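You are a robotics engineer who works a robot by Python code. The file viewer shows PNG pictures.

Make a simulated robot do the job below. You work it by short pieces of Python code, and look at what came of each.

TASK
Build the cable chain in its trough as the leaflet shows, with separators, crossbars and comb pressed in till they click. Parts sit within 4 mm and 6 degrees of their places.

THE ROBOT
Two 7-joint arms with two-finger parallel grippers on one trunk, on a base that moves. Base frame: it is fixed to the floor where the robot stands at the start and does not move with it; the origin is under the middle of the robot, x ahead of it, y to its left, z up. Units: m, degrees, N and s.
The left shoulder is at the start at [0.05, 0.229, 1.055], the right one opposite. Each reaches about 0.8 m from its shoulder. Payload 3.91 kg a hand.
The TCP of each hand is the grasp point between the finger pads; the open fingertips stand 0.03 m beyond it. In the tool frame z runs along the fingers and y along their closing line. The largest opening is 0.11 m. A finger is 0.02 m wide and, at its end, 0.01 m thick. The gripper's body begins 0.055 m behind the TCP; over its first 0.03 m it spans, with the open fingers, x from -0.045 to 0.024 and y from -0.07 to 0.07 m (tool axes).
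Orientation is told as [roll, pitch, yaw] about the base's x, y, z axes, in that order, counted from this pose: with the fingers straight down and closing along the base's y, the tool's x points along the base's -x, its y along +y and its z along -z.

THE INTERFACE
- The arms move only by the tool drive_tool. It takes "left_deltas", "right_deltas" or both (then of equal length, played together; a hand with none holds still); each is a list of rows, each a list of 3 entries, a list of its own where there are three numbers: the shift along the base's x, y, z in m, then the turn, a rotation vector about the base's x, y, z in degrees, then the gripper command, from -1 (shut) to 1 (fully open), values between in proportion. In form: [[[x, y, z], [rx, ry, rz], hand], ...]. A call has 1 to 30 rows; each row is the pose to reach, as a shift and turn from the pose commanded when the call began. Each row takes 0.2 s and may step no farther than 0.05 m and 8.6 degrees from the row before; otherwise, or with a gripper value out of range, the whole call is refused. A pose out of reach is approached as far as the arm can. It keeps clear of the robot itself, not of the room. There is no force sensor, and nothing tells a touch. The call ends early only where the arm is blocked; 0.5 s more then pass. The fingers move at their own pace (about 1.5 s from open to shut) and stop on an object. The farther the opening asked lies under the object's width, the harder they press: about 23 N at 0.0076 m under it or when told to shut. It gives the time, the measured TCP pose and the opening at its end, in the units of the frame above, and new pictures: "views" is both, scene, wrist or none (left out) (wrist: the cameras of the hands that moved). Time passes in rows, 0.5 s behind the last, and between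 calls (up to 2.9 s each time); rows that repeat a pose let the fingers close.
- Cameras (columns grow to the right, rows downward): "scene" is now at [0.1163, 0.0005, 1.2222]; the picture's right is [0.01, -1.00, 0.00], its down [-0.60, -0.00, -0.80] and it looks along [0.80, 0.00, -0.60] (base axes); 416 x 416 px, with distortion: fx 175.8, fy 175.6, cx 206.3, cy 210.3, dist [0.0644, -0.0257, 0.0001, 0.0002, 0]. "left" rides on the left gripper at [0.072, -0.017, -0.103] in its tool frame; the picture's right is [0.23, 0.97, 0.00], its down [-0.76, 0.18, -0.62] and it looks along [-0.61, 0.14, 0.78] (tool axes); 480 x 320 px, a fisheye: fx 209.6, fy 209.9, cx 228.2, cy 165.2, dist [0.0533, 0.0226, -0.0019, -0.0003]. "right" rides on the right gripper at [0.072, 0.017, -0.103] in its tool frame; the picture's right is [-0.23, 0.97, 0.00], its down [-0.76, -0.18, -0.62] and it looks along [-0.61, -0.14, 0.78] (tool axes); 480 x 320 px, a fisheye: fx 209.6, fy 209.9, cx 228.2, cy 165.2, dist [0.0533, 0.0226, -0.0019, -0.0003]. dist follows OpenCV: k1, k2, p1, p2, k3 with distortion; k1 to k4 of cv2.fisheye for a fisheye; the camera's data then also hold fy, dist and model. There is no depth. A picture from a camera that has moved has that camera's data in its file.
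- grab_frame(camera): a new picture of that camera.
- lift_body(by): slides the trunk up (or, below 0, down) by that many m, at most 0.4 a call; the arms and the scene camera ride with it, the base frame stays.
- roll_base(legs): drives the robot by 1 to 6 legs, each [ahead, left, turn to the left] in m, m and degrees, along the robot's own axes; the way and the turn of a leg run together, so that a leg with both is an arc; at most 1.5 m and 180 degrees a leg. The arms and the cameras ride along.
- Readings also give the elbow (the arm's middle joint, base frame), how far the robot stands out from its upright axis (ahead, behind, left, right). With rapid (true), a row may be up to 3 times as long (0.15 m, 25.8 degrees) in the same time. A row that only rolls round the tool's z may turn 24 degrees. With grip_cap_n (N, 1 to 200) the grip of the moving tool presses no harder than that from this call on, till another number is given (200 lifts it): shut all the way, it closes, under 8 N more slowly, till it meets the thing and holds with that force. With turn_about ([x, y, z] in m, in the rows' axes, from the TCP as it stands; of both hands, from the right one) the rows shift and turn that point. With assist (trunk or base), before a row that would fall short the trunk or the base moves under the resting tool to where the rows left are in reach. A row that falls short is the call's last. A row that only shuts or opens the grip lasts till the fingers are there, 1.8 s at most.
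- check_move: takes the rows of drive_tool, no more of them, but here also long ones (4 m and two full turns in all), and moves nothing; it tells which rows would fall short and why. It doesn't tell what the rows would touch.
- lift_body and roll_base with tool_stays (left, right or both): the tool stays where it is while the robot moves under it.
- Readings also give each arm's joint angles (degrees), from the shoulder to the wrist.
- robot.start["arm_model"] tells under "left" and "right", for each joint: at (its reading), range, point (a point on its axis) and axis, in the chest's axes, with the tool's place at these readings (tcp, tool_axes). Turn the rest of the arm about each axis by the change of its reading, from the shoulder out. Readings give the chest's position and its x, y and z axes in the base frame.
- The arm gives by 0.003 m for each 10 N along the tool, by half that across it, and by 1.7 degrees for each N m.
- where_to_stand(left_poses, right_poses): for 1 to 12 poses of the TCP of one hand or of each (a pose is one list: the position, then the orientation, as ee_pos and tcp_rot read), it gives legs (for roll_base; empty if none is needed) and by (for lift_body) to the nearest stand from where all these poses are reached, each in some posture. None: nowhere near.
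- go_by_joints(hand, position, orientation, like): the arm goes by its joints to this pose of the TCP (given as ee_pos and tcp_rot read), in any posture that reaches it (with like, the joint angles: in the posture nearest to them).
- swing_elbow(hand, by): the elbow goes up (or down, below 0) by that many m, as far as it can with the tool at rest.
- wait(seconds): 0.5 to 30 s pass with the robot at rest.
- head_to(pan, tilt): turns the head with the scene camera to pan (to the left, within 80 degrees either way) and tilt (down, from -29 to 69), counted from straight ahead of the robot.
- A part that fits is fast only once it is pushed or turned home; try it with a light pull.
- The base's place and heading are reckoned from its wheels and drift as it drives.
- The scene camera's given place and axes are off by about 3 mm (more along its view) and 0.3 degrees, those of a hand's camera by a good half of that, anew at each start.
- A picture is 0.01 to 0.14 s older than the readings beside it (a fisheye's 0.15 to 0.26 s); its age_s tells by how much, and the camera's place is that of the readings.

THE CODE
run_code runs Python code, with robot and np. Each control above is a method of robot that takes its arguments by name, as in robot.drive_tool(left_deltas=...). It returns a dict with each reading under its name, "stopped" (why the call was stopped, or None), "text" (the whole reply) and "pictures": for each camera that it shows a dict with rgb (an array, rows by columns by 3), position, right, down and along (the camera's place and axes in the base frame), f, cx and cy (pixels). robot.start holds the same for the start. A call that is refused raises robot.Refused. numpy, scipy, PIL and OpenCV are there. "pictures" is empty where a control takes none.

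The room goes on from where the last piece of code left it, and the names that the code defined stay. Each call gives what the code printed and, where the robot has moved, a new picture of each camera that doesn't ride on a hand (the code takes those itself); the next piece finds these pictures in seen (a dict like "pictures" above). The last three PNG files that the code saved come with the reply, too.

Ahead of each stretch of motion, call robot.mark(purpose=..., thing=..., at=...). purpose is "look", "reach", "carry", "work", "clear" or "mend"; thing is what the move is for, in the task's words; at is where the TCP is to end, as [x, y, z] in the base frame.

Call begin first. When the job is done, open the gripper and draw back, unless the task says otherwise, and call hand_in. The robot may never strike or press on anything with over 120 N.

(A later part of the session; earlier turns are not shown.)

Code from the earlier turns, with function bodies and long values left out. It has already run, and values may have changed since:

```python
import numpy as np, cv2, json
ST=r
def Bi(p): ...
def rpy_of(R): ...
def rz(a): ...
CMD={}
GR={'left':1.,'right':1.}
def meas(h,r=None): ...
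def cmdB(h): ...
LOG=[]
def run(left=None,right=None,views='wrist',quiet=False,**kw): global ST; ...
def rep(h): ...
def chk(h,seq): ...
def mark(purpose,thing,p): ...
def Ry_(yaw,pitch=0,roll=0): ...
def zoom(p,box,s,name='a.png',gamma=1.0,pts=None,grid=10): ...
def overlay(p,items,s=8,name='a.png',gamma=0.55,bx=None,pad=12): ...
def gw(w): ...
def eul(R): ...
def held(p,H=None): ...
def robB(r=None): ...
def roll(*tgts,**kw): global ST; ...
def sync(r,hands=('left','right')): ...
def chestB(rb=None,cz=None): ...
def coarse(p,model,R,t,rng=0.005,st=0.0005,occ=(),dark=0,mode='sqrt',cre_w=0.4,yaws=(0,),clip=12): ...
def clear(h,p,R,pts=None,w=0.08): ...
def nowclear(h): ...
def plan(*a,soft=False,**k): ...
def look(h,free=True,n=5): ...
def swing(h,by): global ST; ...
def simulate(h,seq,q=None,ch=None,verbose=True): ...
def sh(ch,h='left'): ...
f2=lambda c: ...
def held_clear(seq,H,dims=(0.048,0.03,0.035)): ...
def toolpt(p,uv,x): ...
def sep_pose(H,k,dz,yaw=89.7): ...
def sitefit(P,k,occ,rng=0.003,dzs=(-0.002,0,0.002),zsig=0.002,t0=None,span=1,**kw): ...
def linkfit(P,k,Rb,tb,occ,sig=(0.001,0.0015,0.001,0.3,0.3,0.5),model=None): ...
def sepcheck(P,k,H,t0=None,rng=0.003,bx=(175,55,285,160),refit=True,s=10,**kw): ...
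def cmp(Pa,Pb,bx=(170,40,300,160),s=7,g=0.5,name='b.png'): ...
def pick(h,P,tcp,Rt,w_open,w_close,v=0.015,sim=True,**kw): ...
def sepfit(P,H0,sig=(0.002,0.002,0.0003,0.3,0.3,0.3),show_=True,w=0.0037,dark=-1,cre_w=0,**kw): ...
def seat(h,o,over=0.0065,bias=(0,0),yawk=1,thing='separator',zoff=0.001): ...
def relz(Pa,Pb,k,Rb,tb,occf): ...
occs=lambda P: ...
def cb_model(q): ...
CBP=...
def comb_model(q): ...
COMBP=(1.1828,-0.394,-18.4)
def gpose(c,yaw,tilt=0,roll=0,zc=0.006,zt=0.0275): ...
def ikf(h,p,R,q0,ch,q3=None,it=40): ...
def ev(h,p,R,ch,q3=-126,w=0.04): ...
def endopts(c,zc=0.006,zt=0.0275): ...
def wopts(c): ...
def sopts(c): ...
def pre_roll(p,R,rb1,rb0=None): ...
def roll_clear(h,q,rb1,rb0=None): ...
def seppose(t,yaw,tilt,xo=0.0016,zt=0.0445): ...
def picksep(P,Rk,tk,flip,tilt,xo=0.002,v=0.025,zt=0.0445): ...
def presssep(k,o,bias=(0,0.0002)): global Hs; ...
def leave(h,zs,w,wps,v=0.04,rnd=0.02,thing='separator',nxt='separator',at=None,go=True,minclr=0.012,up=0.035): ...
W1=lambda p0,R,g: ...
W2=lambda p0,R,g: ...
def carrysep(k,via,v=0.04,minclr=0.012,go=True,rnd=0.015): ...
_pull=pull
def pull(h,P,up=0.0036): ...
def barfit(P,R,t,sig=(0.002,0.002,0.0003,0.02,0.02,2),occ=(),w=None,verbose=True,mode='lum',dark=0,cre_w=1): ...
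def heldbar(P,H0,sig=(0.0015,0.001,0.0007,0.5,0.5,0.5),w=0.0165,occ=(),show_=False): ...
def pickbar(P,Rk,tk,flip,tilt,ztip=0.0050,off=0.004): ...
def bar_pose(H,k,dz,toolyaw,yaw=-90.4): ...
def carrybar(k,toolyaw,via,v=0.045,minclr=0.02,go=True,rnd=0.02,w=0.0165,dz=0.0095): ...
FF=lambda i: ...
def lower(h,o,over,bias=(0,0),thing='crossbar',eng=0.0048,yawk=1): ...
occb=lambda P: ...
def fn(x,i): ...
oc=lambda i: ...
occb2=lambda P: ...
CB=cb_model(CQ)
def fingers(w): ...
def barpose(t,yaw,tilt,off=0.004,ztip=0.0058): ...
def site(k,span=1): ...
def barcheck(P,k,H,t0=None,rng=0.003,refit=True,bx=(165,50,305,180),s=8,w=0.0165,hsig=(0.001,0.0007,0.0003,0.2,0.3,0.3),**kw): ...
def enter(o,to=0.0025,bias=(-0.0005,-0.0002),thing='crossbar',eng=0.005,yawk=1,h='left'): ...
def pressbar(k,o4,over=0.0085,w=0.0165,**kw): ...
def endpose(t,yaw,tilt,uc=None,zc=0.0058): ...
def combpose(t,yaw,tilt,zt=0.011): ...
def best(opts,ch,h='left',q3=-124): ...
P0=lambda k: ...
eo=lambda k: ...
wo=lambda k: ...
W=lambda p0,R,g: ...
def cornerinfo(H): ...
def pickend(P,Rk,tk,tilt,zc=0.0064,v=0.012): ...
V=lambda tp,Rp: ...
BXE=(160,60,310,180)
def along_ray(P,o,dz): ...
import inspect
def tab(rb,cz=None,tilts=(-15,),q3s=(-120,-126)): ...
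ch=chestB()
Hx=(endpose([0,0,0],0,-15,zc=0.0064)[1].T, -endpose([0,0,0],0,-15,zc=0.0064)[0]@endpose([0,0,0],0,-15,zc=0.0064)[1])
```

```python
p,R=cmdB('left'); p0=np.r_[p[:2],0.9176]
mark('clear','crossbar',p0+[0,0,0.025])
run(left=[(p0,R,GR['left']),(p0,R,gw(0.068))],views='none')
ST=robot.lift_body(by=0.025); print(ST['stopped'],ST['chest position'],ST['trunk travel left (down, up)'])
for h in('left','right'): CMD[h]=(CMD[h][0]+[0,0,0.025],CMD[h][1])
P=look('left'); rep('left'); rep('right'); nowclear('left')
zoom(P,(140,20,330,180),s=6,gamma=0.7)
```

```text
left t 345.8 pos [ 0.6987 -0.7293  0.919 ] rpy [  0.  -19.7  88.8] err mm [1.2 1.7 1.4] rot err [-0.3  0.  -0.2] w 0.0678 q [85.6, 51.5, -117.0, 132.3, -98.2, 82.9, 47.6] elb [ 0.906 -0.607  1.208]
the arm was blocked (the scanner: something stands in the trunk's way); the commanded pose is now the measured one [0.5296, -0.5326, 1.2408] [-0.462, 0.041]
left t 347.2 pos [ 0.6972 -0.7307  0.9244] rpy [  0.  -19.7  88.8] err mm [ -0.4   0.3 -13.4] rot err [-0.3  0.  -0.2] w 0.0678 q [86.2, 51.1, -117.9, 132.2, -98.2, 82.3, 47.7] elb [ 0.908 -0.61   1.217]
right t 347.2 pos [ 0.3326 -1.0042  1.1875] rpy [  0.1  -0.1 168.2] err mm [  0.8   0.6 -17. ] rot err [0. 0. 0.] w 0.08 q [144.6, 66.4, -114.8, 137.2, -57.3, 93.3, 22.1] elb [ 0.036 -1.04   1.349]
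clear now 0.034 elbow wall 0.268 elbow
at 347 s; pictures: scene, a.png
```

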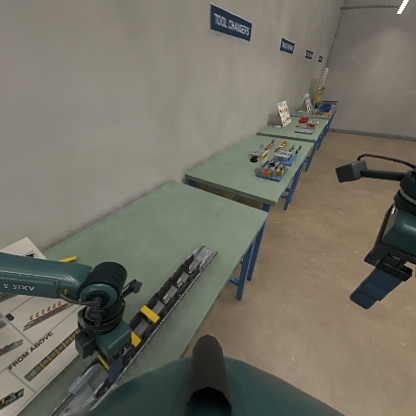

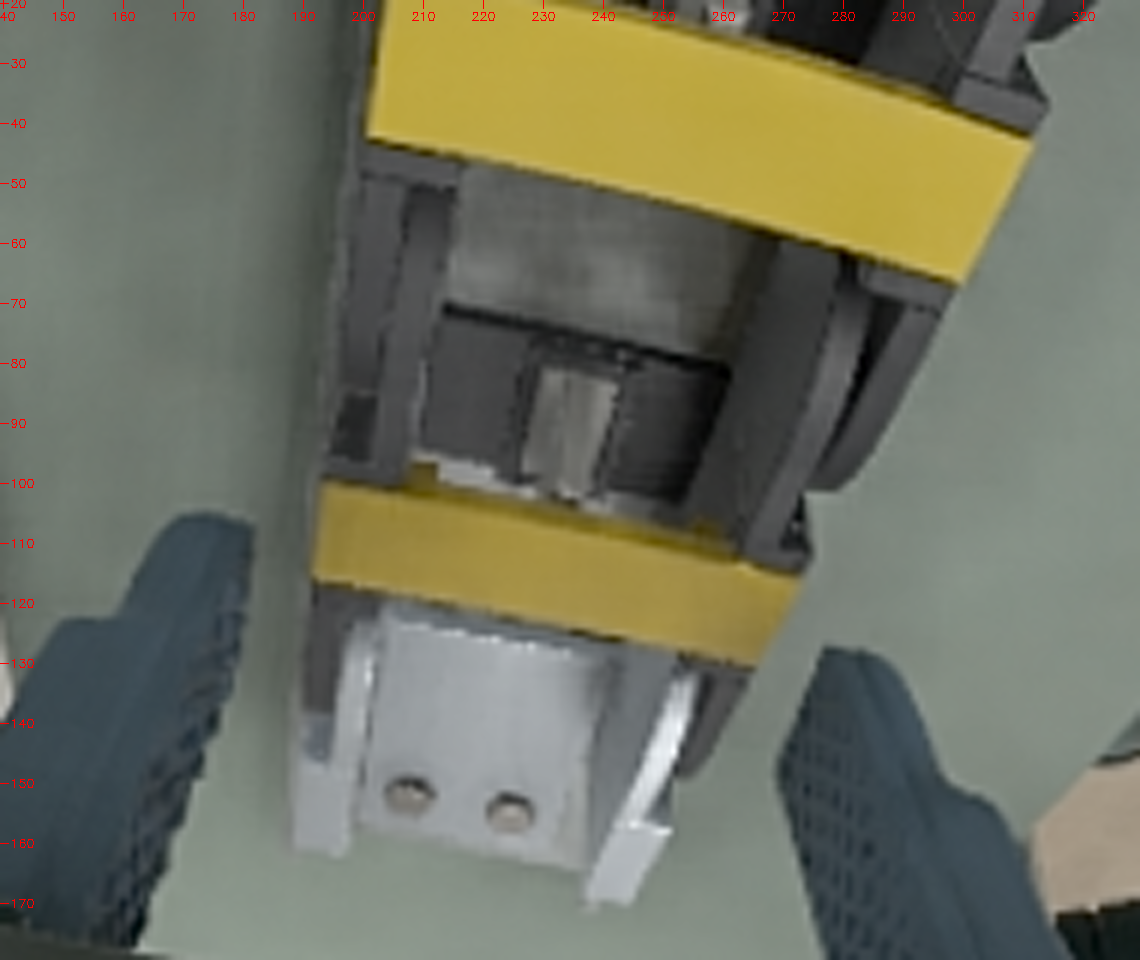

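```python
sync(ST); print(robB(),ST['chest position']); GR['left']=gw(0.068)
tab(robB(),q3s=(-120,-126))
p,R=cmdB('left'); print(p,rpy_of(R))
x,y,yw=CBP['b']; pg,Rg=endpose([x,y,0.847],yw,-15,zc=0.0064); ph=pg+[0,0,0.028]; print(ph)
g=gw(0.068)
def tryp(wps,v=0.045,rnd=0.03,w=7.5):
    seq=plan('left',wps,v=v,rnd=rnd,w=w); o_=simulate('left',seq); print([int(a[3][0]*1000) for a in o_],[a[3][1] for a in o_][::4],'q3',[int(a[0][2]) for a in o_][::3]); return seq,o_
seq,o_=tryp([(p+[0,0,0.035],R,g),([0.76,-0.87,1.02],Ry_(45,-15),g),([0.98,-0.89,1.02],Ry_(-10,-15),g),(ph+[0,-0.01,0.04],Rg,g),(ph,Rg,g)])
```

```text
[  0.3816  -0.6502 -56.8   ] [0.5296, -0.5326, 1.2406]
stand [  0.382  -0.65  -56.8  ]
a -15 -120 (0.022, 'fore', [84, 66, -120, 55, -80, 47, -142], 0.043)
a -15 -126 (0.026, 'fore', [87, 65, -126, 55, -77, 45, -143], 0.043)
b -15 -120 (0.011, 'fore', [86, 58, -120, 63, -84, 46, -150], 0.093)
b -15 -126 (0.014, 'fore', [89, 57, -126, 63, -80, 44, -150], 0.093)
c -15 -120 (0.02, 'fore', [77, 83, -120, 49, -66, 44, -160], 0.026)
c -15 -126 (0.021, 'fore', [82, 83, -126, 49, -64, 43, -160], 0.026)
comb -120 (0.016, 'fore', [65, 86, -120, 35, -35, 49, 150], 0.024)
comb -126 (0.017, 'fore', [69, 85, -126, 35, -33, 49, 150], 0.024)
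[ 0.6972 -0.7307  0.9244] [  0.  -19.7  88.8]
[ 1.1029 -0.8148  0.9159]
sim: rows 20 max ik err 0.0 | leaflet clr 0.021 fore row 19 | wall 0.093 body | end q [  86.   62. -112.   67.  -90.   52. -150.] elbow [ 0.91  -0.558  1.221]
[39, 53, 61, 68, 76, 82, 88, 91, 90, 71, 60, 58, 55, 57, 54, 46, 31, 42, 28, 21] ['elbow', 'elbow', 'finger', 'body', 'cam'] q3 [-116, -111, -108, -110, -111, -112, -111]
at 347 s; pictures: none, as the robot has not moved
```

```python
r=chk('left',seq)
if 'every row is in reach' in r['text']:
    mark('reach','crossbar',pg); run(left=seq,views='none'); nowclear('left')
    P=look('left')
    Rk,tk=coarse(P,CB,rz(yw),np.array([x,y,0.847]),rng=0.006,mode='yel',dark=1,cre_w=0,yaws=(-3,0,3)); print(tk,eul(Rk),coarse.score)
    Rk,tk=barfit(P,Rk,tk)
    overlay(P,[(CB,Rk,tk)],s=6,bx=(140,30,330,180),gamma=0.7)
    q=ST['left_joint angles']; pg,Rg=endpose(np.r_[tk[:2],0.847],eul(Rk)[2],-15,zc=0.0064); print('at the grip',ev('left',pg,Rg,chestB(),q[2]-1,0.068))
```

```text
every row is in reach
left t 351.7 pos [ 1.1031 -0.8134  0.9163] rpy [ -0.1 -15.1 -34. ] err mm [0.2 1.4 0.4] rot err [-0.1 -0.   0.5] w 0.0678 q [83.9, 61.6, -109.9, 66.6, -90.5, 52.3, -149.1] elb [ 0.91  -0.559  1.218]
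clear now 0.02 fore wall 0.094 body
[ 1.1078 -0.8166  0.847 ] [  0.    0.  -34.5] 11.842631491170753
bar [ 1.1079 -0.8167  0.8465] [ -0.    0.  -34.6] [(381, 393, 0.16, 0.92)] | by colour alone [ 1.1082 -0.8169  0.8465] [ -0.    0.  -34.4]
at the grip (0.007, 'fore', [80, 59, -110, 63, -88, 48, -150], 0.093)
at 352 s; pictures: scene, a.png
```

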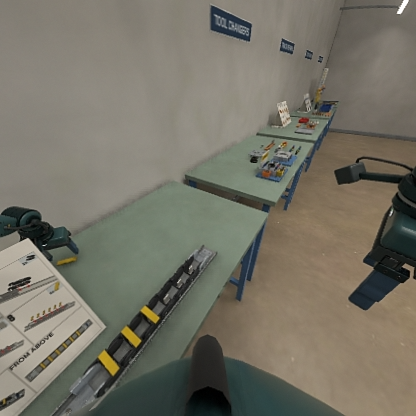

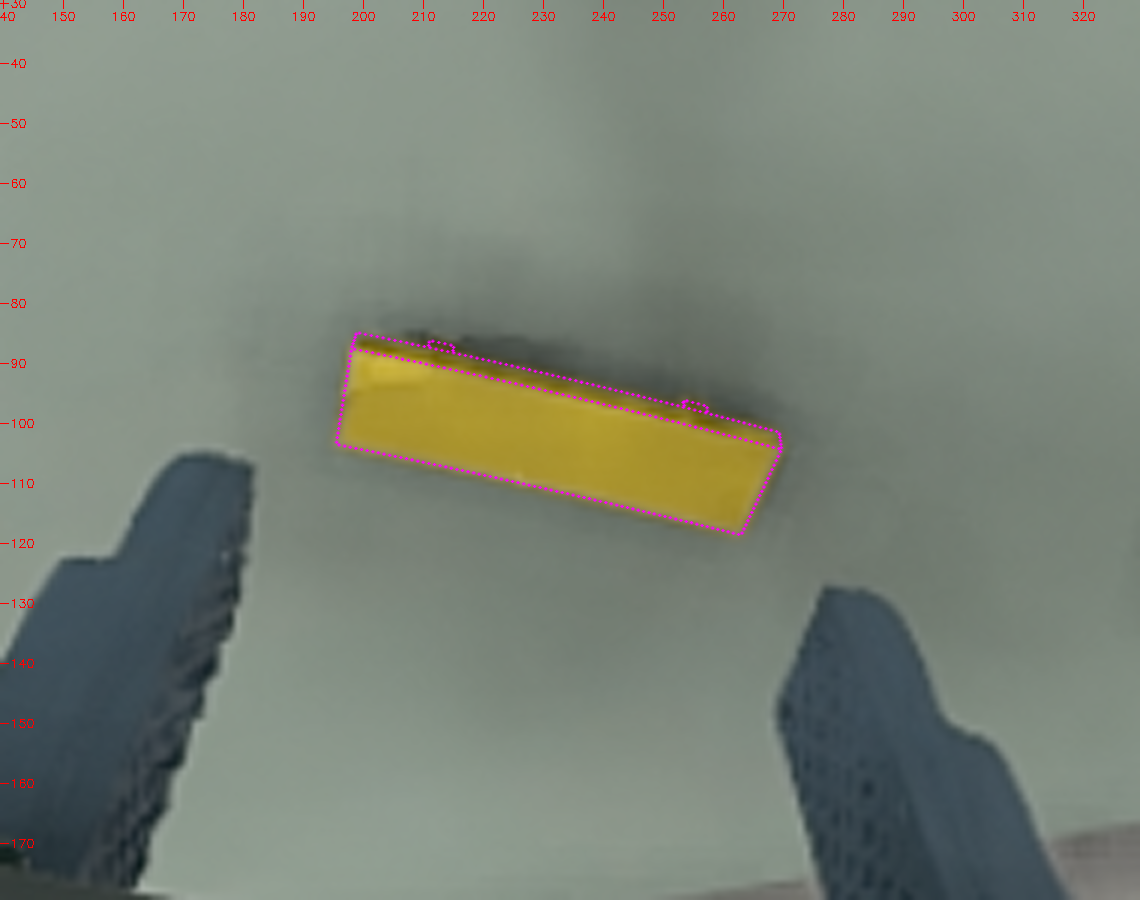

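```python
swing('left',0.03); nowclear('left')
P=look('left'); Rk,tk=barfit(P,Rk,tk)
q=ST['left_joint angles']; pg,Rg=endpose(np.r_[tk[:2],0.847],eul(Rk)[2],-15,zc=0.0064); e=ev('left',pg,Rg,chestB(),q[2],0.068); print('at the grip',e, 'tcp-cmd',P['tcp']-cmdB('left')[0])
if e[0]>=0.011:
    P2,Hb=pickend(P,Rk,tk,-15)
```

```text
None
left t 353.3 pos [ 1.1026 -0.8137  0.916 ] rpy [ -0.2 -15.1 -34.4] err mm [0.1 0.7 0.5] rot err [-0.2  0.   0. ] w 0.0678 q [96.1, 58.1, -131.1, 66.9, -79.4, 45.3, -150.2] elb [ 0.912 -0.574  1.247]
clear now 0.032 fore wall 0.094 body
bar [ 1.1081 -0.8163  0.8468] [  0.    0.  -34.4] [(385, 393, 0.17, 0.95)] | by colour alone [ 1.1085 -0.8166  0.8465] [ -0.    0.  -34.2]
at the grip (0.018, 'fore', [91, 56, -131, 63, -77, 41, -151], 0.092) tcp-cmd [0.     0.0001 0.0002]
sim: rows 4 max ik err 0.0 | leaflet clr 0.015 fore row 3 | wall 0.093 body | end q [  89.   57. -126.   63.  -81.   44. -151.] elbow [ 0.911 -0.579  1.228]
left t 355.5 pos [ 1.1041 -0.8138  0.8892] rpy [ -0.2 -15.4 -33.9] err mm [ 0.5 -0.7  1.5] rot err [-0.4 -0.2  0.4] w 0.0568 q [86.7, 58.1, -121.3, 63.5, -83.5, 45.1, -150.2] elb [ 0.91  -0.57   1.223]
clear now 0.013 fore wall 0.093 body
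planned [ 5.2 -0.2 40.9] tcp z 0.8879 is 0.889
bar [ 1.108  -0.817   0.8481] [  0.2  -0.8 -33.9] [(353, 374, 0.24, 0.86)] | by colour alone [ 1.1084 -0.8172  0.8476] [  0.1  -0.  -34.1]
in tool mm [ 6.32 -0.08 40.67] rot [-0.42 -0.42 -0.04]
finger corner in the bar frame: u -5.5 z 6.5 mm; tip edge reaches shoulder height at u 7.8
at 356 s; pictures: scene, a.png
```

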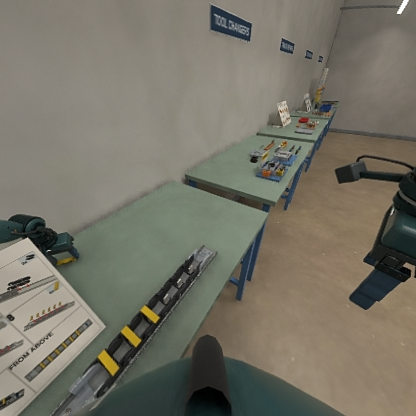

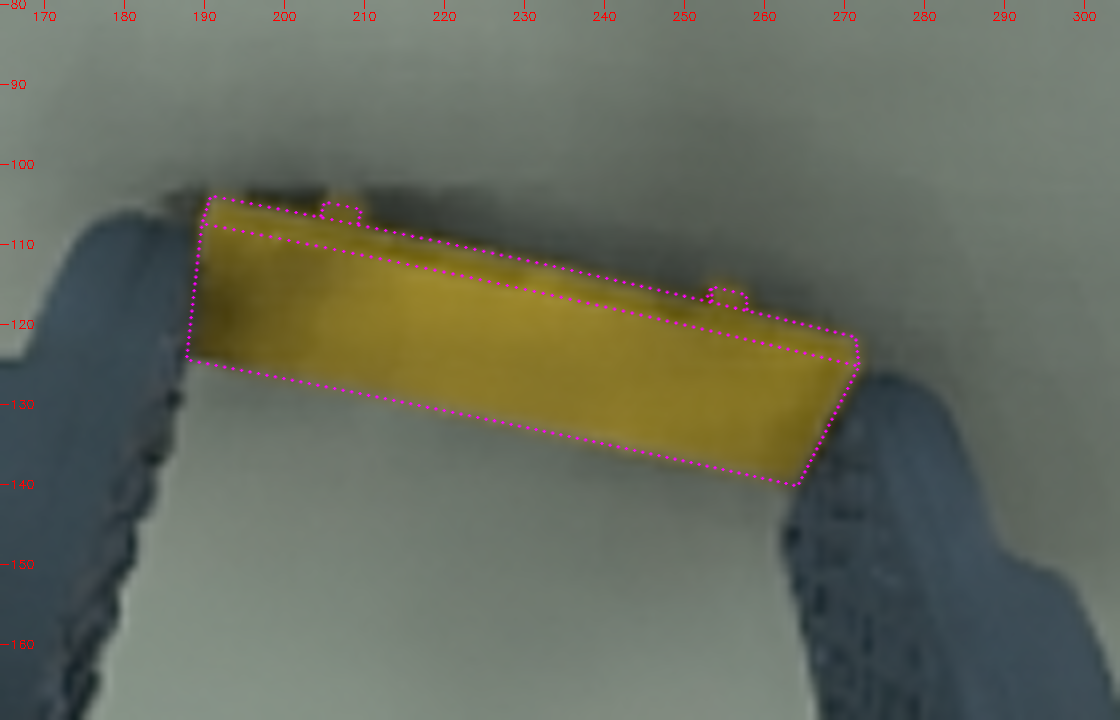

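```python
p,R=cmdB('left'); zpick=P2['tcp'][2]
res=carrybar(4,-90,lambda tp,Rp:[(p+[0,0,0.035],R),([0.98,-0.89,0.99],Ry_(-52,-15)),([0.76,-0.90,0.975],Ry_(-84,-15))],minclr=0.012,w=0.0592,dz=0.0085)
if isinstance(res[0],dict):
    P3,o=res; print('kinematic dz',(P3['tcp'][2]-zpick-0.0288)*1000); nowclear('left')
```

```text
[ 0.6954 -0.9011  0.926 ] [ -0.0001 -15.0002 -90.4   ]
sim: rows 13 max ik err 0.0 | leaflet clr 0.007 cam row 3 | wall 0.093 body | end q [  93.   40. -122.  122. -119.   55. -122.] elbow [ 0.893 -0.671  1.245]
[20, 31, 25, 7, 16, 30, 49, 67, 85, 89, 84, 72, 64] held 0.112
[[0.768, -0.9, 0.975], [0.727, -0.901, 0.963], [0.696, -0.901, 0.94], [0.695, -0.901, 0.926]]
every row is in reach
at 356 s; pictures: scene
```

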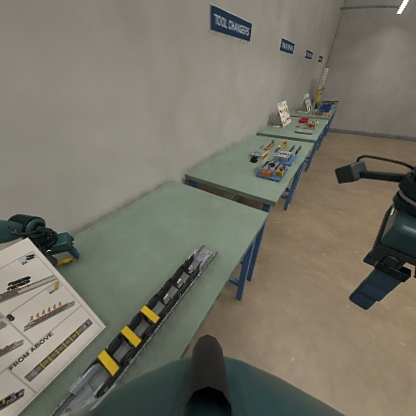

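```python
res=carrybar(4,-90,lambda tp,Rp:[(p+[0,-0.005,0.035],R),([1.06,-0.90,0.965],Ry_(-40,-15)),([0.90,-0.94,0.98],Ry_(-64,-15)),([0.75,-0.915,0.972],Ry_(-86,-15))],minclr=0.015,w=0.0592,dz=0.0085,rnd=0.025)
if isinstance(res[0],dict):
    P3,o=res; print('kinematic dz',(P3['tcp'][2]-zpick-0.0288)*1000); nowclear('left')
```

```text
[ 0.6954 -0.9011  0.926 ] [ -0.0001 -15.0002 -90.4   ]
sim: rows 14 max ik err 0.0 | leaflet clr 0.02 fore row 0 | wall 0.093 body | end q [  94.   40. -123.  122. -119.   54. -121.] elbow [ 0.892 -0.673  1.25 ]
[19, 32, 36, 37, 34, 37, 48, 62, 74, 89, 94, 89, 76, 68] held 0.118
[[0.764, -0.917, 0.972], [0.724, -0.908, 0.962], [0.696, -0.901, 0.94], [0.695, -0.901, 0.926]]
every row is in reach
left t 359.2 pos [ 0.6956 -0.902   0.9266] rpy [  0.2 -15.4 -90.3] err mm [ 0.2 -0.9  0.6] rot err [-0.4 -0.2  0.2] w 0.0568 q [95.9, 39.0, -124.0, 122.4, -118.5, 53.6, -120.0] elb [ 0.89  -0.676  1.252]
bar [ 0.6962 -0.9067  0.8862] [  0.3  -0.4 -90.4] [(359, 374, 0.17, 0.9)] | by colour alone [ 0.6961 -0.9069  0.886 ] [  0.2  -0.3 -90.4]
in tool mm [ 6.45  0.09 40.48] rot [-0.12 -0.07  0.25]
site [ 0.6947 -0.9052  0.8512] [ -0.03   0.04 -90.53] [(2021, 2354, 0.35, 0.68)]
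fit (used, of, median px, good share) [(1452, 1594, 0.29, 0.76)]
link [ 0.6943 -0.9052  0.851 ] [ -0.31   0.19 -90.67] 
bar [ 0.6962 -0.9067  0.8862] [  0.3  -0.4 -90.4] tcp [ 0.696  -0.9022  0.927 ] bar-seat mm [ 1.73 -1.36 10.19]
kinematic dz 9.168366628589157
clear now 0.074 elbow wall 0.284 elbow
at 360 s; pictures: scene, a.png
```

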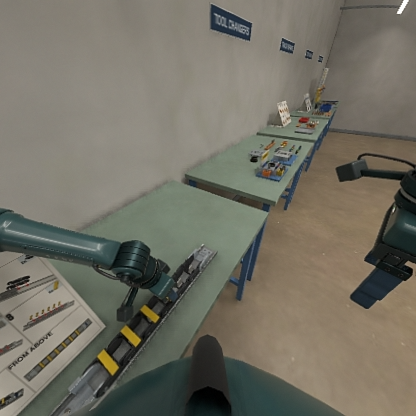

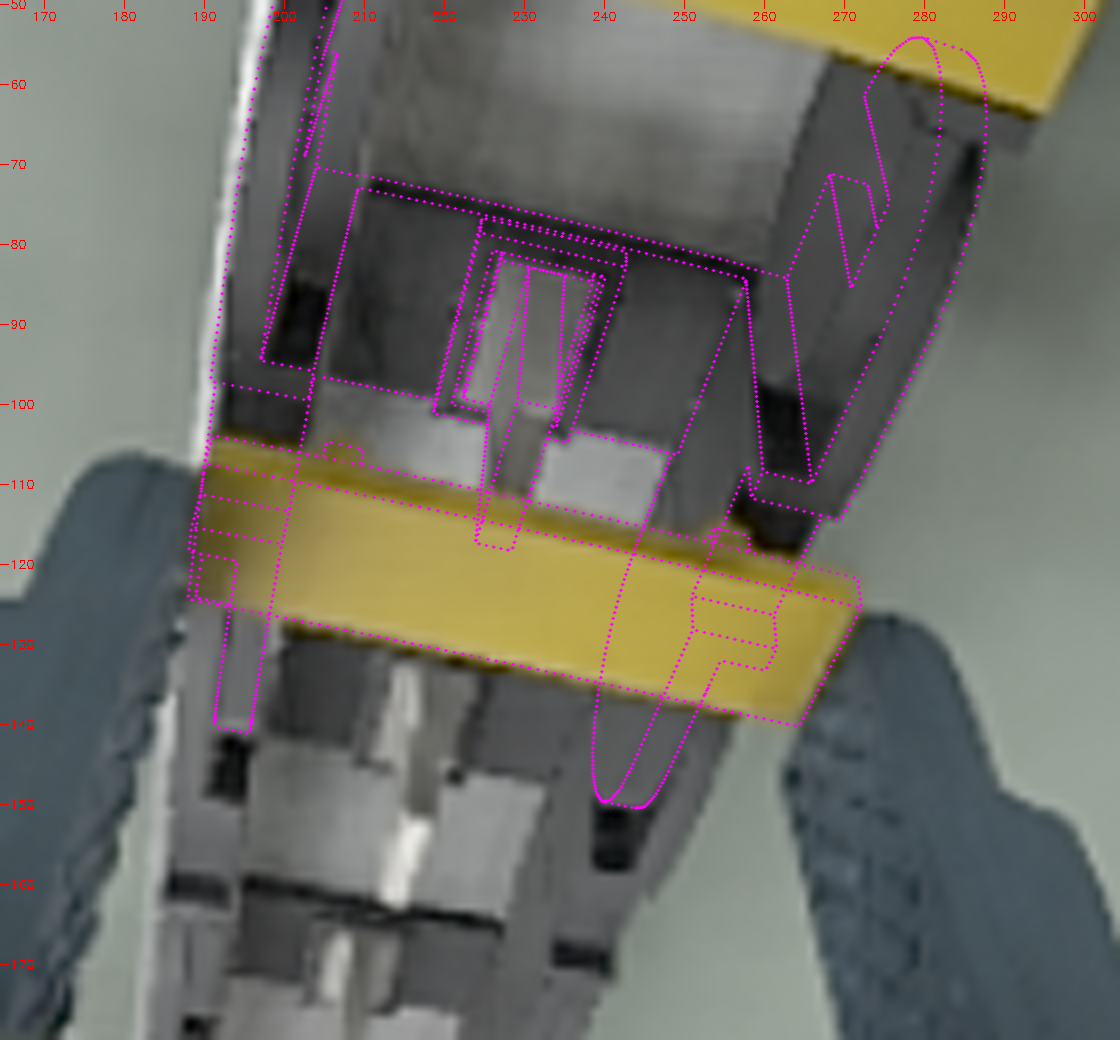

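```python
def enter2(o,P,kdz,bias,to=0.0022,thing='crossbar',mid=0.0062):
    """down to just over the shoulders, correct by the readings, then in"""
    Rh,th,Rb,tb,d=o; p,R=cmdB('left'); g=GR['left']; dy=((eul(Rb)[2]-eul(Rh)[2]+90)%180-90); R=rz(dy)@R
    sw=(rz(dy)-np.eye(3))@(th-P['tcp']); dd=np.array([-d[0]+bias[0]-sw[0],-d[1]+bias[1]-sw[1],0]); goal=P['tcp']+dd
    mark('work',thing,goal-[0,0,kdz]); p1=p+dd-[0,0,kdz-mid]
    run(left=[(p+dd*0.7-[0,0,(kdz-mid)*0.4],R,g),(p1,R,g)],views='none',quiet=True)
    m=meas('left')[0]; e=goal-m; print('left over',(e*1000).round(2)[:2],'dz',((m[2]-P['tcp'][2]+kdz)*1000).round(1)); e[2]=0
    p2=p1+0.7*e; dz=m[2]-P['tcp'][2]+kdz
    run(left=[(p2-[0,0,a],R,g) for a in((dz-to)*0.35,(dz-to)*0.7,dz-to)],views='none')
    P4=look('left',free=False); print('goal',goal.round(4),'is',P4['tcp'].round(4),'dz',((P4['tcp'][2]-P['tcp'][2]+kdz)*1000).round(1),'force about',round((P4['tcp'][2]-cmdB('left')[0][2])/0.0003),'N'); return P4
P4=enter2(o,P3,0.0092,(0,-0.0007))
o4=barcheck(P4,4,Hb,t0=o[3],rng=0.001,w=0.0592,bx=BXE)
```

```text
left over [ 0.47 -1.32] dz 7.2
left t 361.1 pos [ 0.6953 -0.9009  0.9193] rpy [  0.2 -15.4 -90.3] err mm [1.1 0.9 1. ] rot err [-0.4 -0.2  0.4] w 0.0568 q [94.7, 38.6, -124.2, 121.9, -119.7, 53.3, -119.3] elb [ 0.893 -0.678  1.248]
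goal [ 0.6943 -0.9016  0.927 ] is [ 0.6949 -0.9019  0.9193] dz 1.6 force about 3 N
bar [ 0.6951 -0.9065  0.8784] [  0.3  -0.3 -90.4] [(343, 374, 0.19, 0.83)] | by colour alone [ 0.6951 -0.9068  0.8783] [  0.3  -0.3 -90.3]
in tool mm [ 6.35  0.06 40.68] rot [-0.08 -0.02  0.22]
site [ 0.6951 -0.9052  0.8512] [ -0.02   0.04 -90.55] [(2080, 2506, 0.36, 0.65)]
fit (used, of, median px, good share) [(1400, 1561, 0.31, 0.73)]
link [ 0.6947 -0.9052  0.8508] [ -0.33   0.17 -90.67] 
bar [ 0.6951 -0.9065  0.8784] [  0.3  -0.3 -90.4] tcp [ 0.6949 -0.9019  0.9193] bar-seat mm [ 0.22 -1.17  2.57]
at 362 s; pictures: scene, a.png
```

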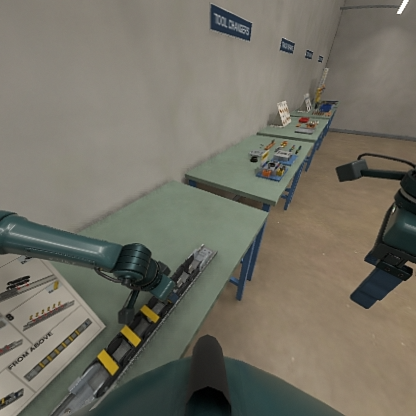

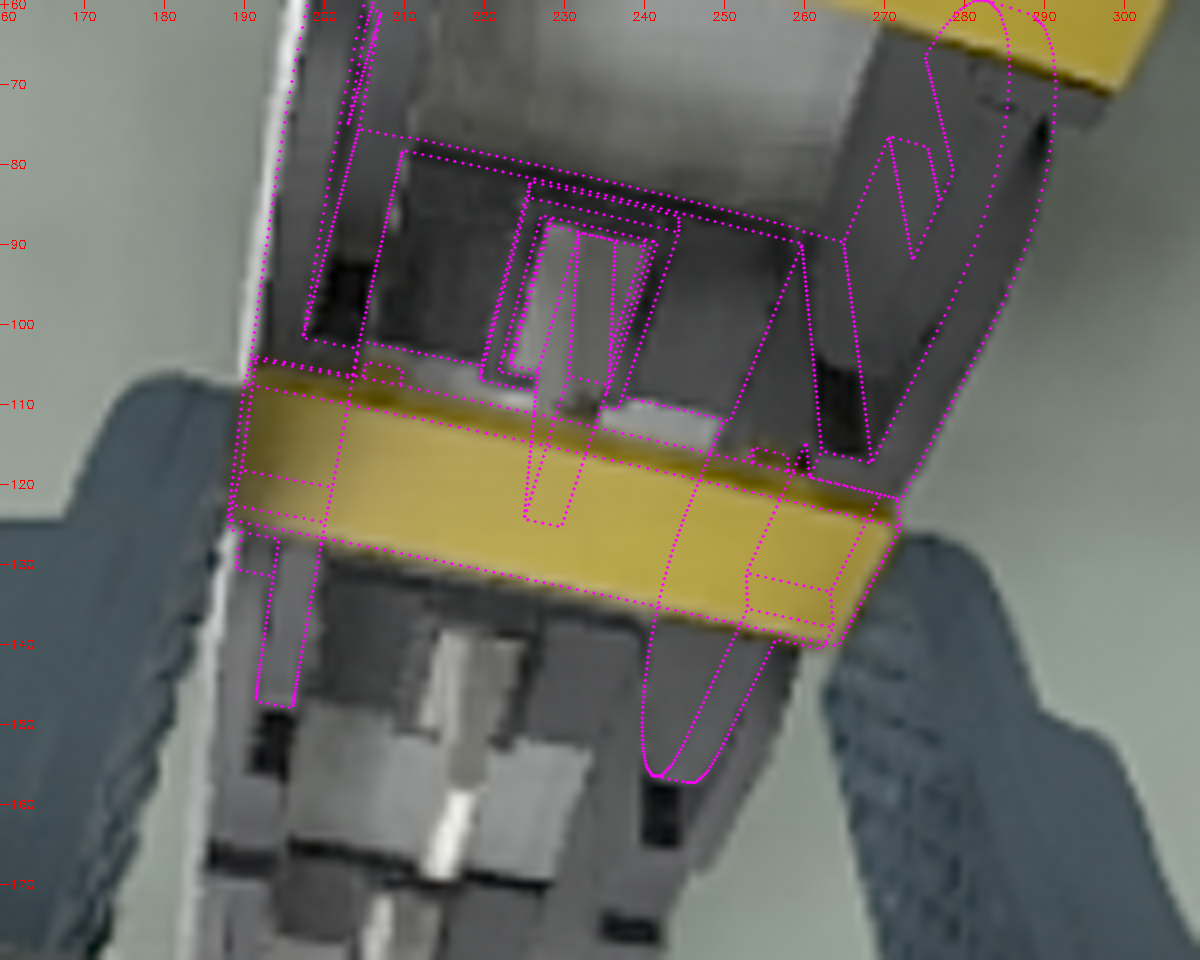

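```python
P5,o5,P7=pressbar(4,o4,over=0.0068,w=0.0592,bx=BXE)
if P7 is not None: rep('left')
```

```text
left t 363.1 pos [ 0.6953 -0.9017  0.9184] rpy [  0.1 -15.7 -90.6] err mm [1.1 0.1 9. ] rot err [-0.7 -0.1  0.1] w 0.0571 q [94.3, 38.7, -124.4, 121.6, -120.4, 52.8, -119.8] elb [ 0.893 -0.675  1.249]
force 28
bar [ 0.6956 -0.9063  0.877 ] [  0.6  -0.6 -90.8] [(333, 374, 0.18, 0.83)] | by colour alone [ 0.6954 -0.9067  0.8768] [  0.3  -0.6 -90.7]
in tool mm [ 6.37  0.23 40.67] rot [-0.39  0.    0.22]
site [ 0.6954 -0.9051  0.8517] [ -0.02   0.02 -90.41] [(2114, 2518, 0.34, 0.66)]
fit (used, of, median px, good share) [(1435, 1563, 0.3, 0.76)]
link [ 0.6949 -0.9049  0.8519] [ -0.33   0.14 -90.84] 
bar [ 0.6956 -0.9063  0.877 ] [  0.6  -0.6 -90.8] tcp [ 0.6954 -0.9015  0.9179] bar-seat mm [ 0.49 -1.27  0.11]
left t 364.0 pos [ 0.6953 -0.9001  0.922 ] rpy [ -0.1 -15.2 -90.6] err mm [1.1 1.6 0.1] rot err [-0.2  0.1  0. ] w 0.0571 q [95.2, 38.9, -124.1, 122.1, -118.6, 53.3, -120.6] elb [ 0.891 -0.675  1.251]
tool rose 5.0 | moved against the tool (mm): [(4, array([ 0.1, -1. , -2.3])), (3, array([ 0.4,  0.1, -1.6])), (5, array([-0.2, -1. , -2.3]))]
left t 364.5 pos [ 0.6955 -0.9004  0.922 ] rpy [  0.  -15.2 -90.6] err mm [1.2 1.4 0.1] rot err [-0.2  0.   0. ] w 0.0571 q [95.2, 38.9, -124.1, 122.1, -118.6, 53.3, -120.5] elb [ 0.891 -0.675  1.251]
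at 365 s; pictures: scene, a.png, b.png
```

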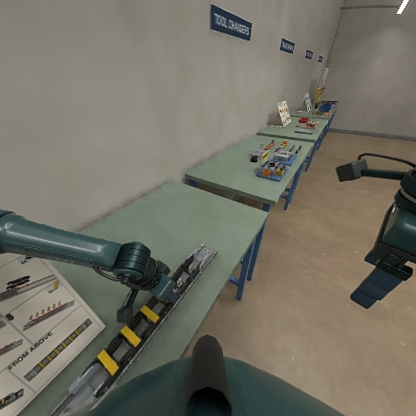

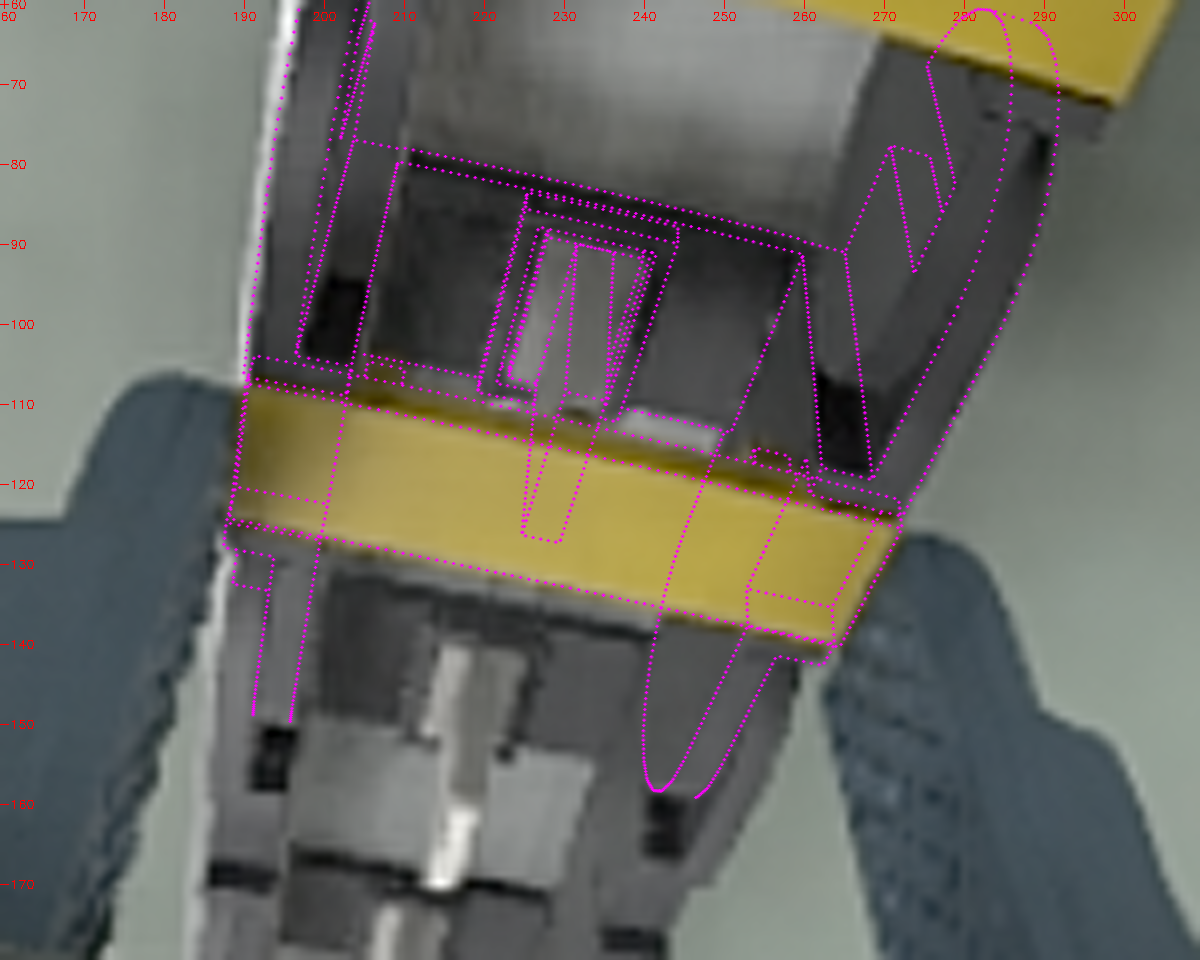

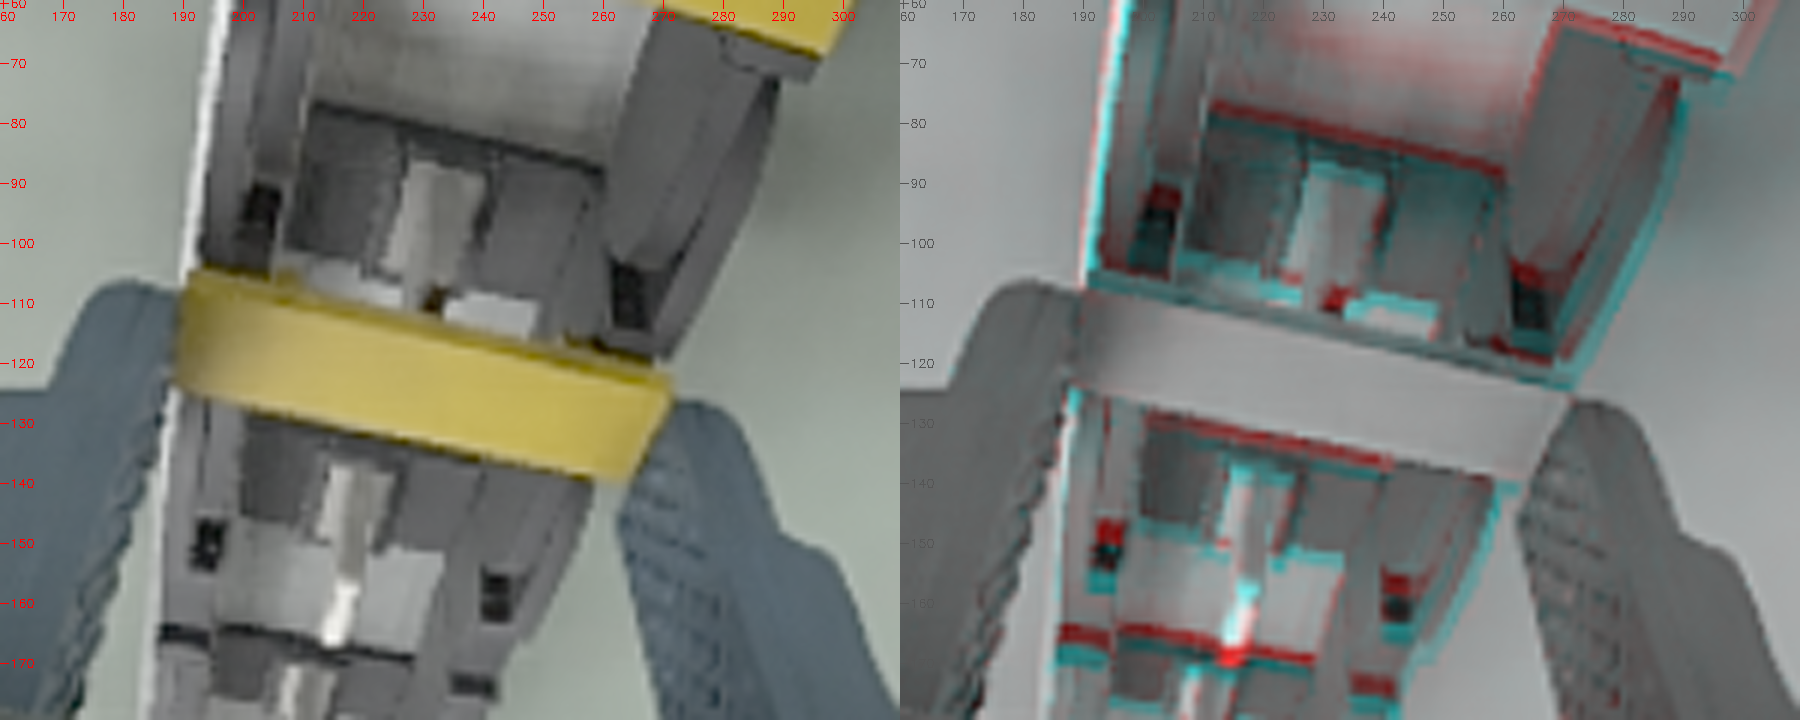

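```python
p,R=cmdB('left'); g=GR['left']; yw_=rpy_of(R)[2]
Rh,th=held(P7,Hb); hd=-Ry_(yw_)[:,0]; print(hd)
c=(th+[0,0,0.008]-hd*0.002)-P7['tcp']   # pivot from the TCP
def rotp(a): 
    D=Ry_(yw_,-15-a)@Ry_(yw_,-15).T; return c-D@c,D@R
zs=0.9174; rows=[]
for a,z in((1.5,zs+0.002),(3,zs-0.001),(4.5,zs-0.0035),(4.5,zs-0.0065),(4.5,zs-0.0088)):
    dp,Rn=rotp(a); rows.append((np.r_[p[0]+0.0003,p[1]+0.0005,z]+dp,Rn,g))
print([r[0].round(4).tolist() for r in rows])
mark('mend','crossbar',rows[-1][0]+[0,0,0.0088])
run(left=rows,views='none'); P5=look('left',free=False); print('force',round((P5['tcp'][2]-cmdB('left')[0][2])/0.0003), 'equiv z',P5['tcp'][2]-rotp(4.5)[0][2])
Hb0=Hb
H2=heldbar(P5,(P5['R'].T@rz(eul(Rh)[2]),Hb[1]),sig=(0.001,0.0007,0.001,0.2,2,0.3),w=0.0592)
o5=barcheck(P5,4,H2,t0=o4[3],rng=0.001,refit=False,w=0.0592,bx=BXE)
```

```text
[-0.011  -0.9999 -0.    ]
[[0.6946, -0.9004, 0.9193], [0.6946, -0.8996, 0.9162], [0.6946, -0.8987, 0.9136], [0.6946, -0.8987, 0.9106], [0.6946, -0.8987, 0.9083]]
left t 365.7 pos [ 0.6952 -0.8981  0.9169] rpy [  0.1 -20.5 -90.6] err mm [0.6 0.6 8.6] rot err [-1.  -0.1  0.1] w 0.0571 q [92.4, 41.7, -124.3, 124.4, -129.2, 51.7, -115.7] elb [ 0.898 -0.662  1.237]
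force 28 equiv z 0.9169951810364186
bar [ 0.6956 -0.9054  0.8771] [  0.1  -0.4 -90.8] [(356, 374, 0.26, 0.87)] | by colour alone [ 0.6953 -0.9065  0.8765] [  0.   -0.1 -90.8]
in tool mm [ 7.36  0.22 39.55] rot [-0.08 -0.37  0.13]
site [ 0.6953 -0.9049  0.8513] [ -0.01   0.01 -90.58] [(2062, 2497, 0.35, 0.63)]
fit (used, of, median px, good share) [(1409, 1559, 0.3, 0.75)]
link [ 0.6948 -0.9049  0.8511] [ -0.4    0.24 -90.92] 
bar [ 0.6956 -0.9054  0.8771] [  0.1  -0.4 -90.8] tcp [ 0.6954 -0.8985  0.9167] bar-seat mm [ 0.58 -0.34  0.94]
at 366 s; pictures: scene, a.png
```

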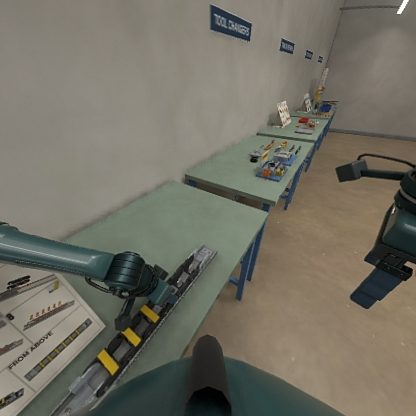

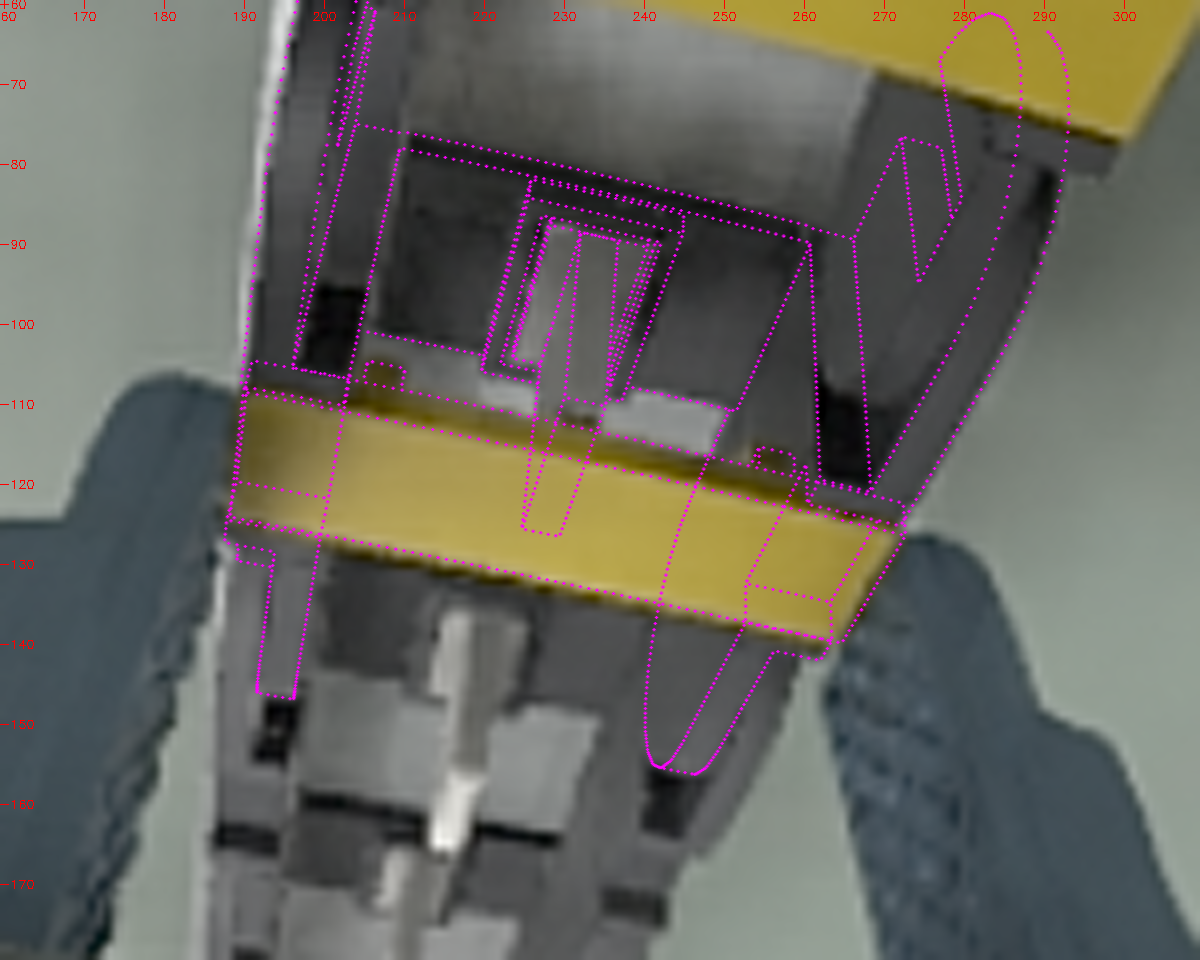

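```python
Hb=H2; oc=lambda P:[(fingers(0.0592),P['R'],P['tcp']),(CB,*held(P,Hb))]
mark('work','crossbar',P5['tcp']+[0,0,0.004])
P7=_pull('left',P5,0.004); relz(P5,P7,4,o5[2],o5[3],oc); cmp(P5,P7,BXE,s=6)
```

```text
left t 367.1 pos [ 0.6938 -0.8971  0.92  ] rpy [ -0.1 -19.9 -90.4] err mm [-0.8  1.6 -0.7] rot err [-0.4  0.1  0.2] w 0.0571 q [93.2, 41.8, -124.0, 125.0, -127.6, 52.3, -116.2] elb [ 0.898 -0.662  1.244]
tool rose 3.7 | moved against the tool (mm): [(4, array([ 0.2, -0.3, -1.1])), (3, array([ 0.3, -1.3, -4.2])), (5, array([ 0.1, -1. , -2.6]))]
at 368 s; pictures: scene, b.png
```

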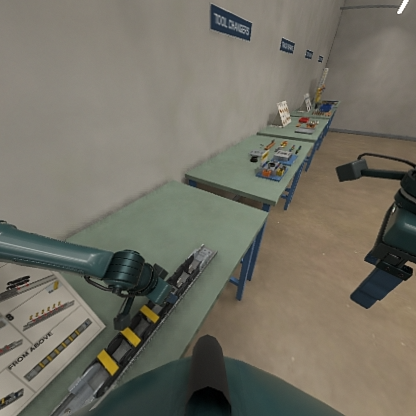

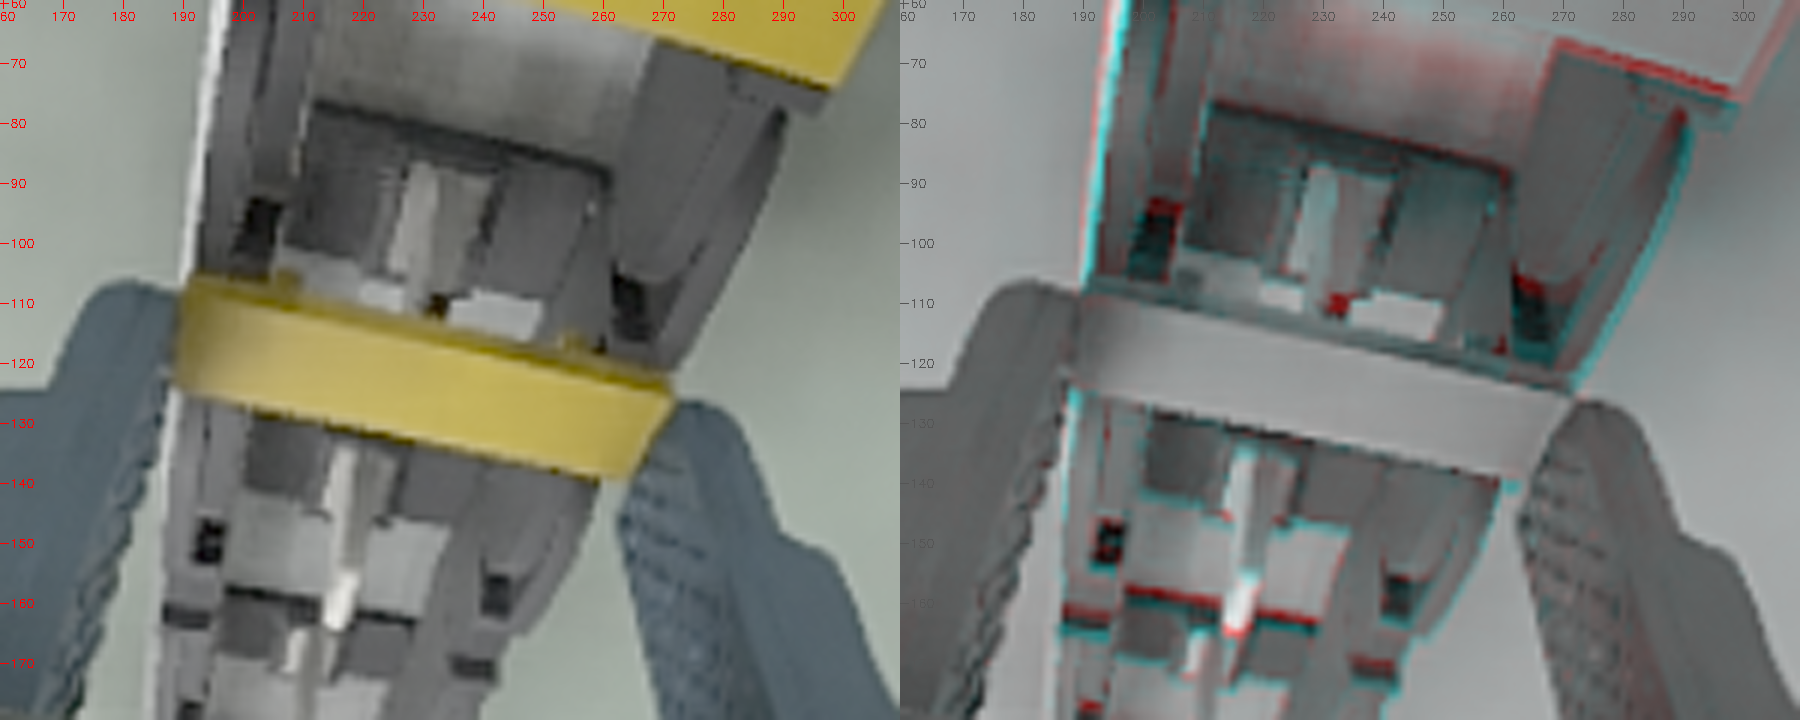

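```python
p,R=cmdB('left'); g=GR['left']; zseat=0.9167
mark('mend','crossbar',np.r_[p[:2],zseat+0.014])
run(left=[(np.r_[p[:2],zseat+0.009],R,g),(np.r_[p[:2],zseat+0.014],R,g)],views='none')
P3=look('left')
H3=heldbar(P3,Hb,sig=(0.001,0.0007,0.001,0.5,3,0.5),w=0.0592); cornerinfo(H3)
o=barcheck(P3,4,H3,t0=o4[3],rng=0.001,refit=False,w=0.0592,bx=BXE)
zoom(P3,(175,85,290,155),s=10,gamma=0.6,name='b.png')
```

```text
left t 368.3 pos [ 0.695  -0.898   0.9331] rpy [ -0.1 -19.8 -90.5] err mm [0.5 0.7 2.4] rot err [-0.3  0.1  0.1] w 0.0571 q [94.3, 41.9, -124.2, 125.4, -126.5, 52.3, -116.6] elb [ 0.894 -0.662  1.253]
bar [ 0.6949 -0.9049  0.8919] [ -0.1  -1.  -90.9] [(355, 375, 0.17, 0.85)] | by colour alone [ 0.6949 -0.9051  0.8917] [ -0.2  -0.3 -90.9]
in tool mm [ 7.19 -0.02 39.46] rot [ 0.2  -1.35  0.11]
finger corner in the bar frame: u -4.7 z 5.2 mm; tip edge reaches shoulder height at u 9.2
site [ 0.6947 -0.9057  0.8514] [ -0.02   0.03 -90.6 ] [(1892, 2203, 0.34, 0.72)]
fit (used, of, median px, good share) [(1411, 1548, 0.26, 0.78)]
link [ 0.6943 -0.9057  0.8512] [ -0.4    0.19 -90.67] 
bar [ 0.6949 -0.9049  0.8919] [ -0.1  -1.  -90.9] tcp [ 0.695  -0.8983  0.9314] bar-seat mm [ 0.36  1.01 15.64]
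at 369 s; pictures: scene, a.png, b.png
```

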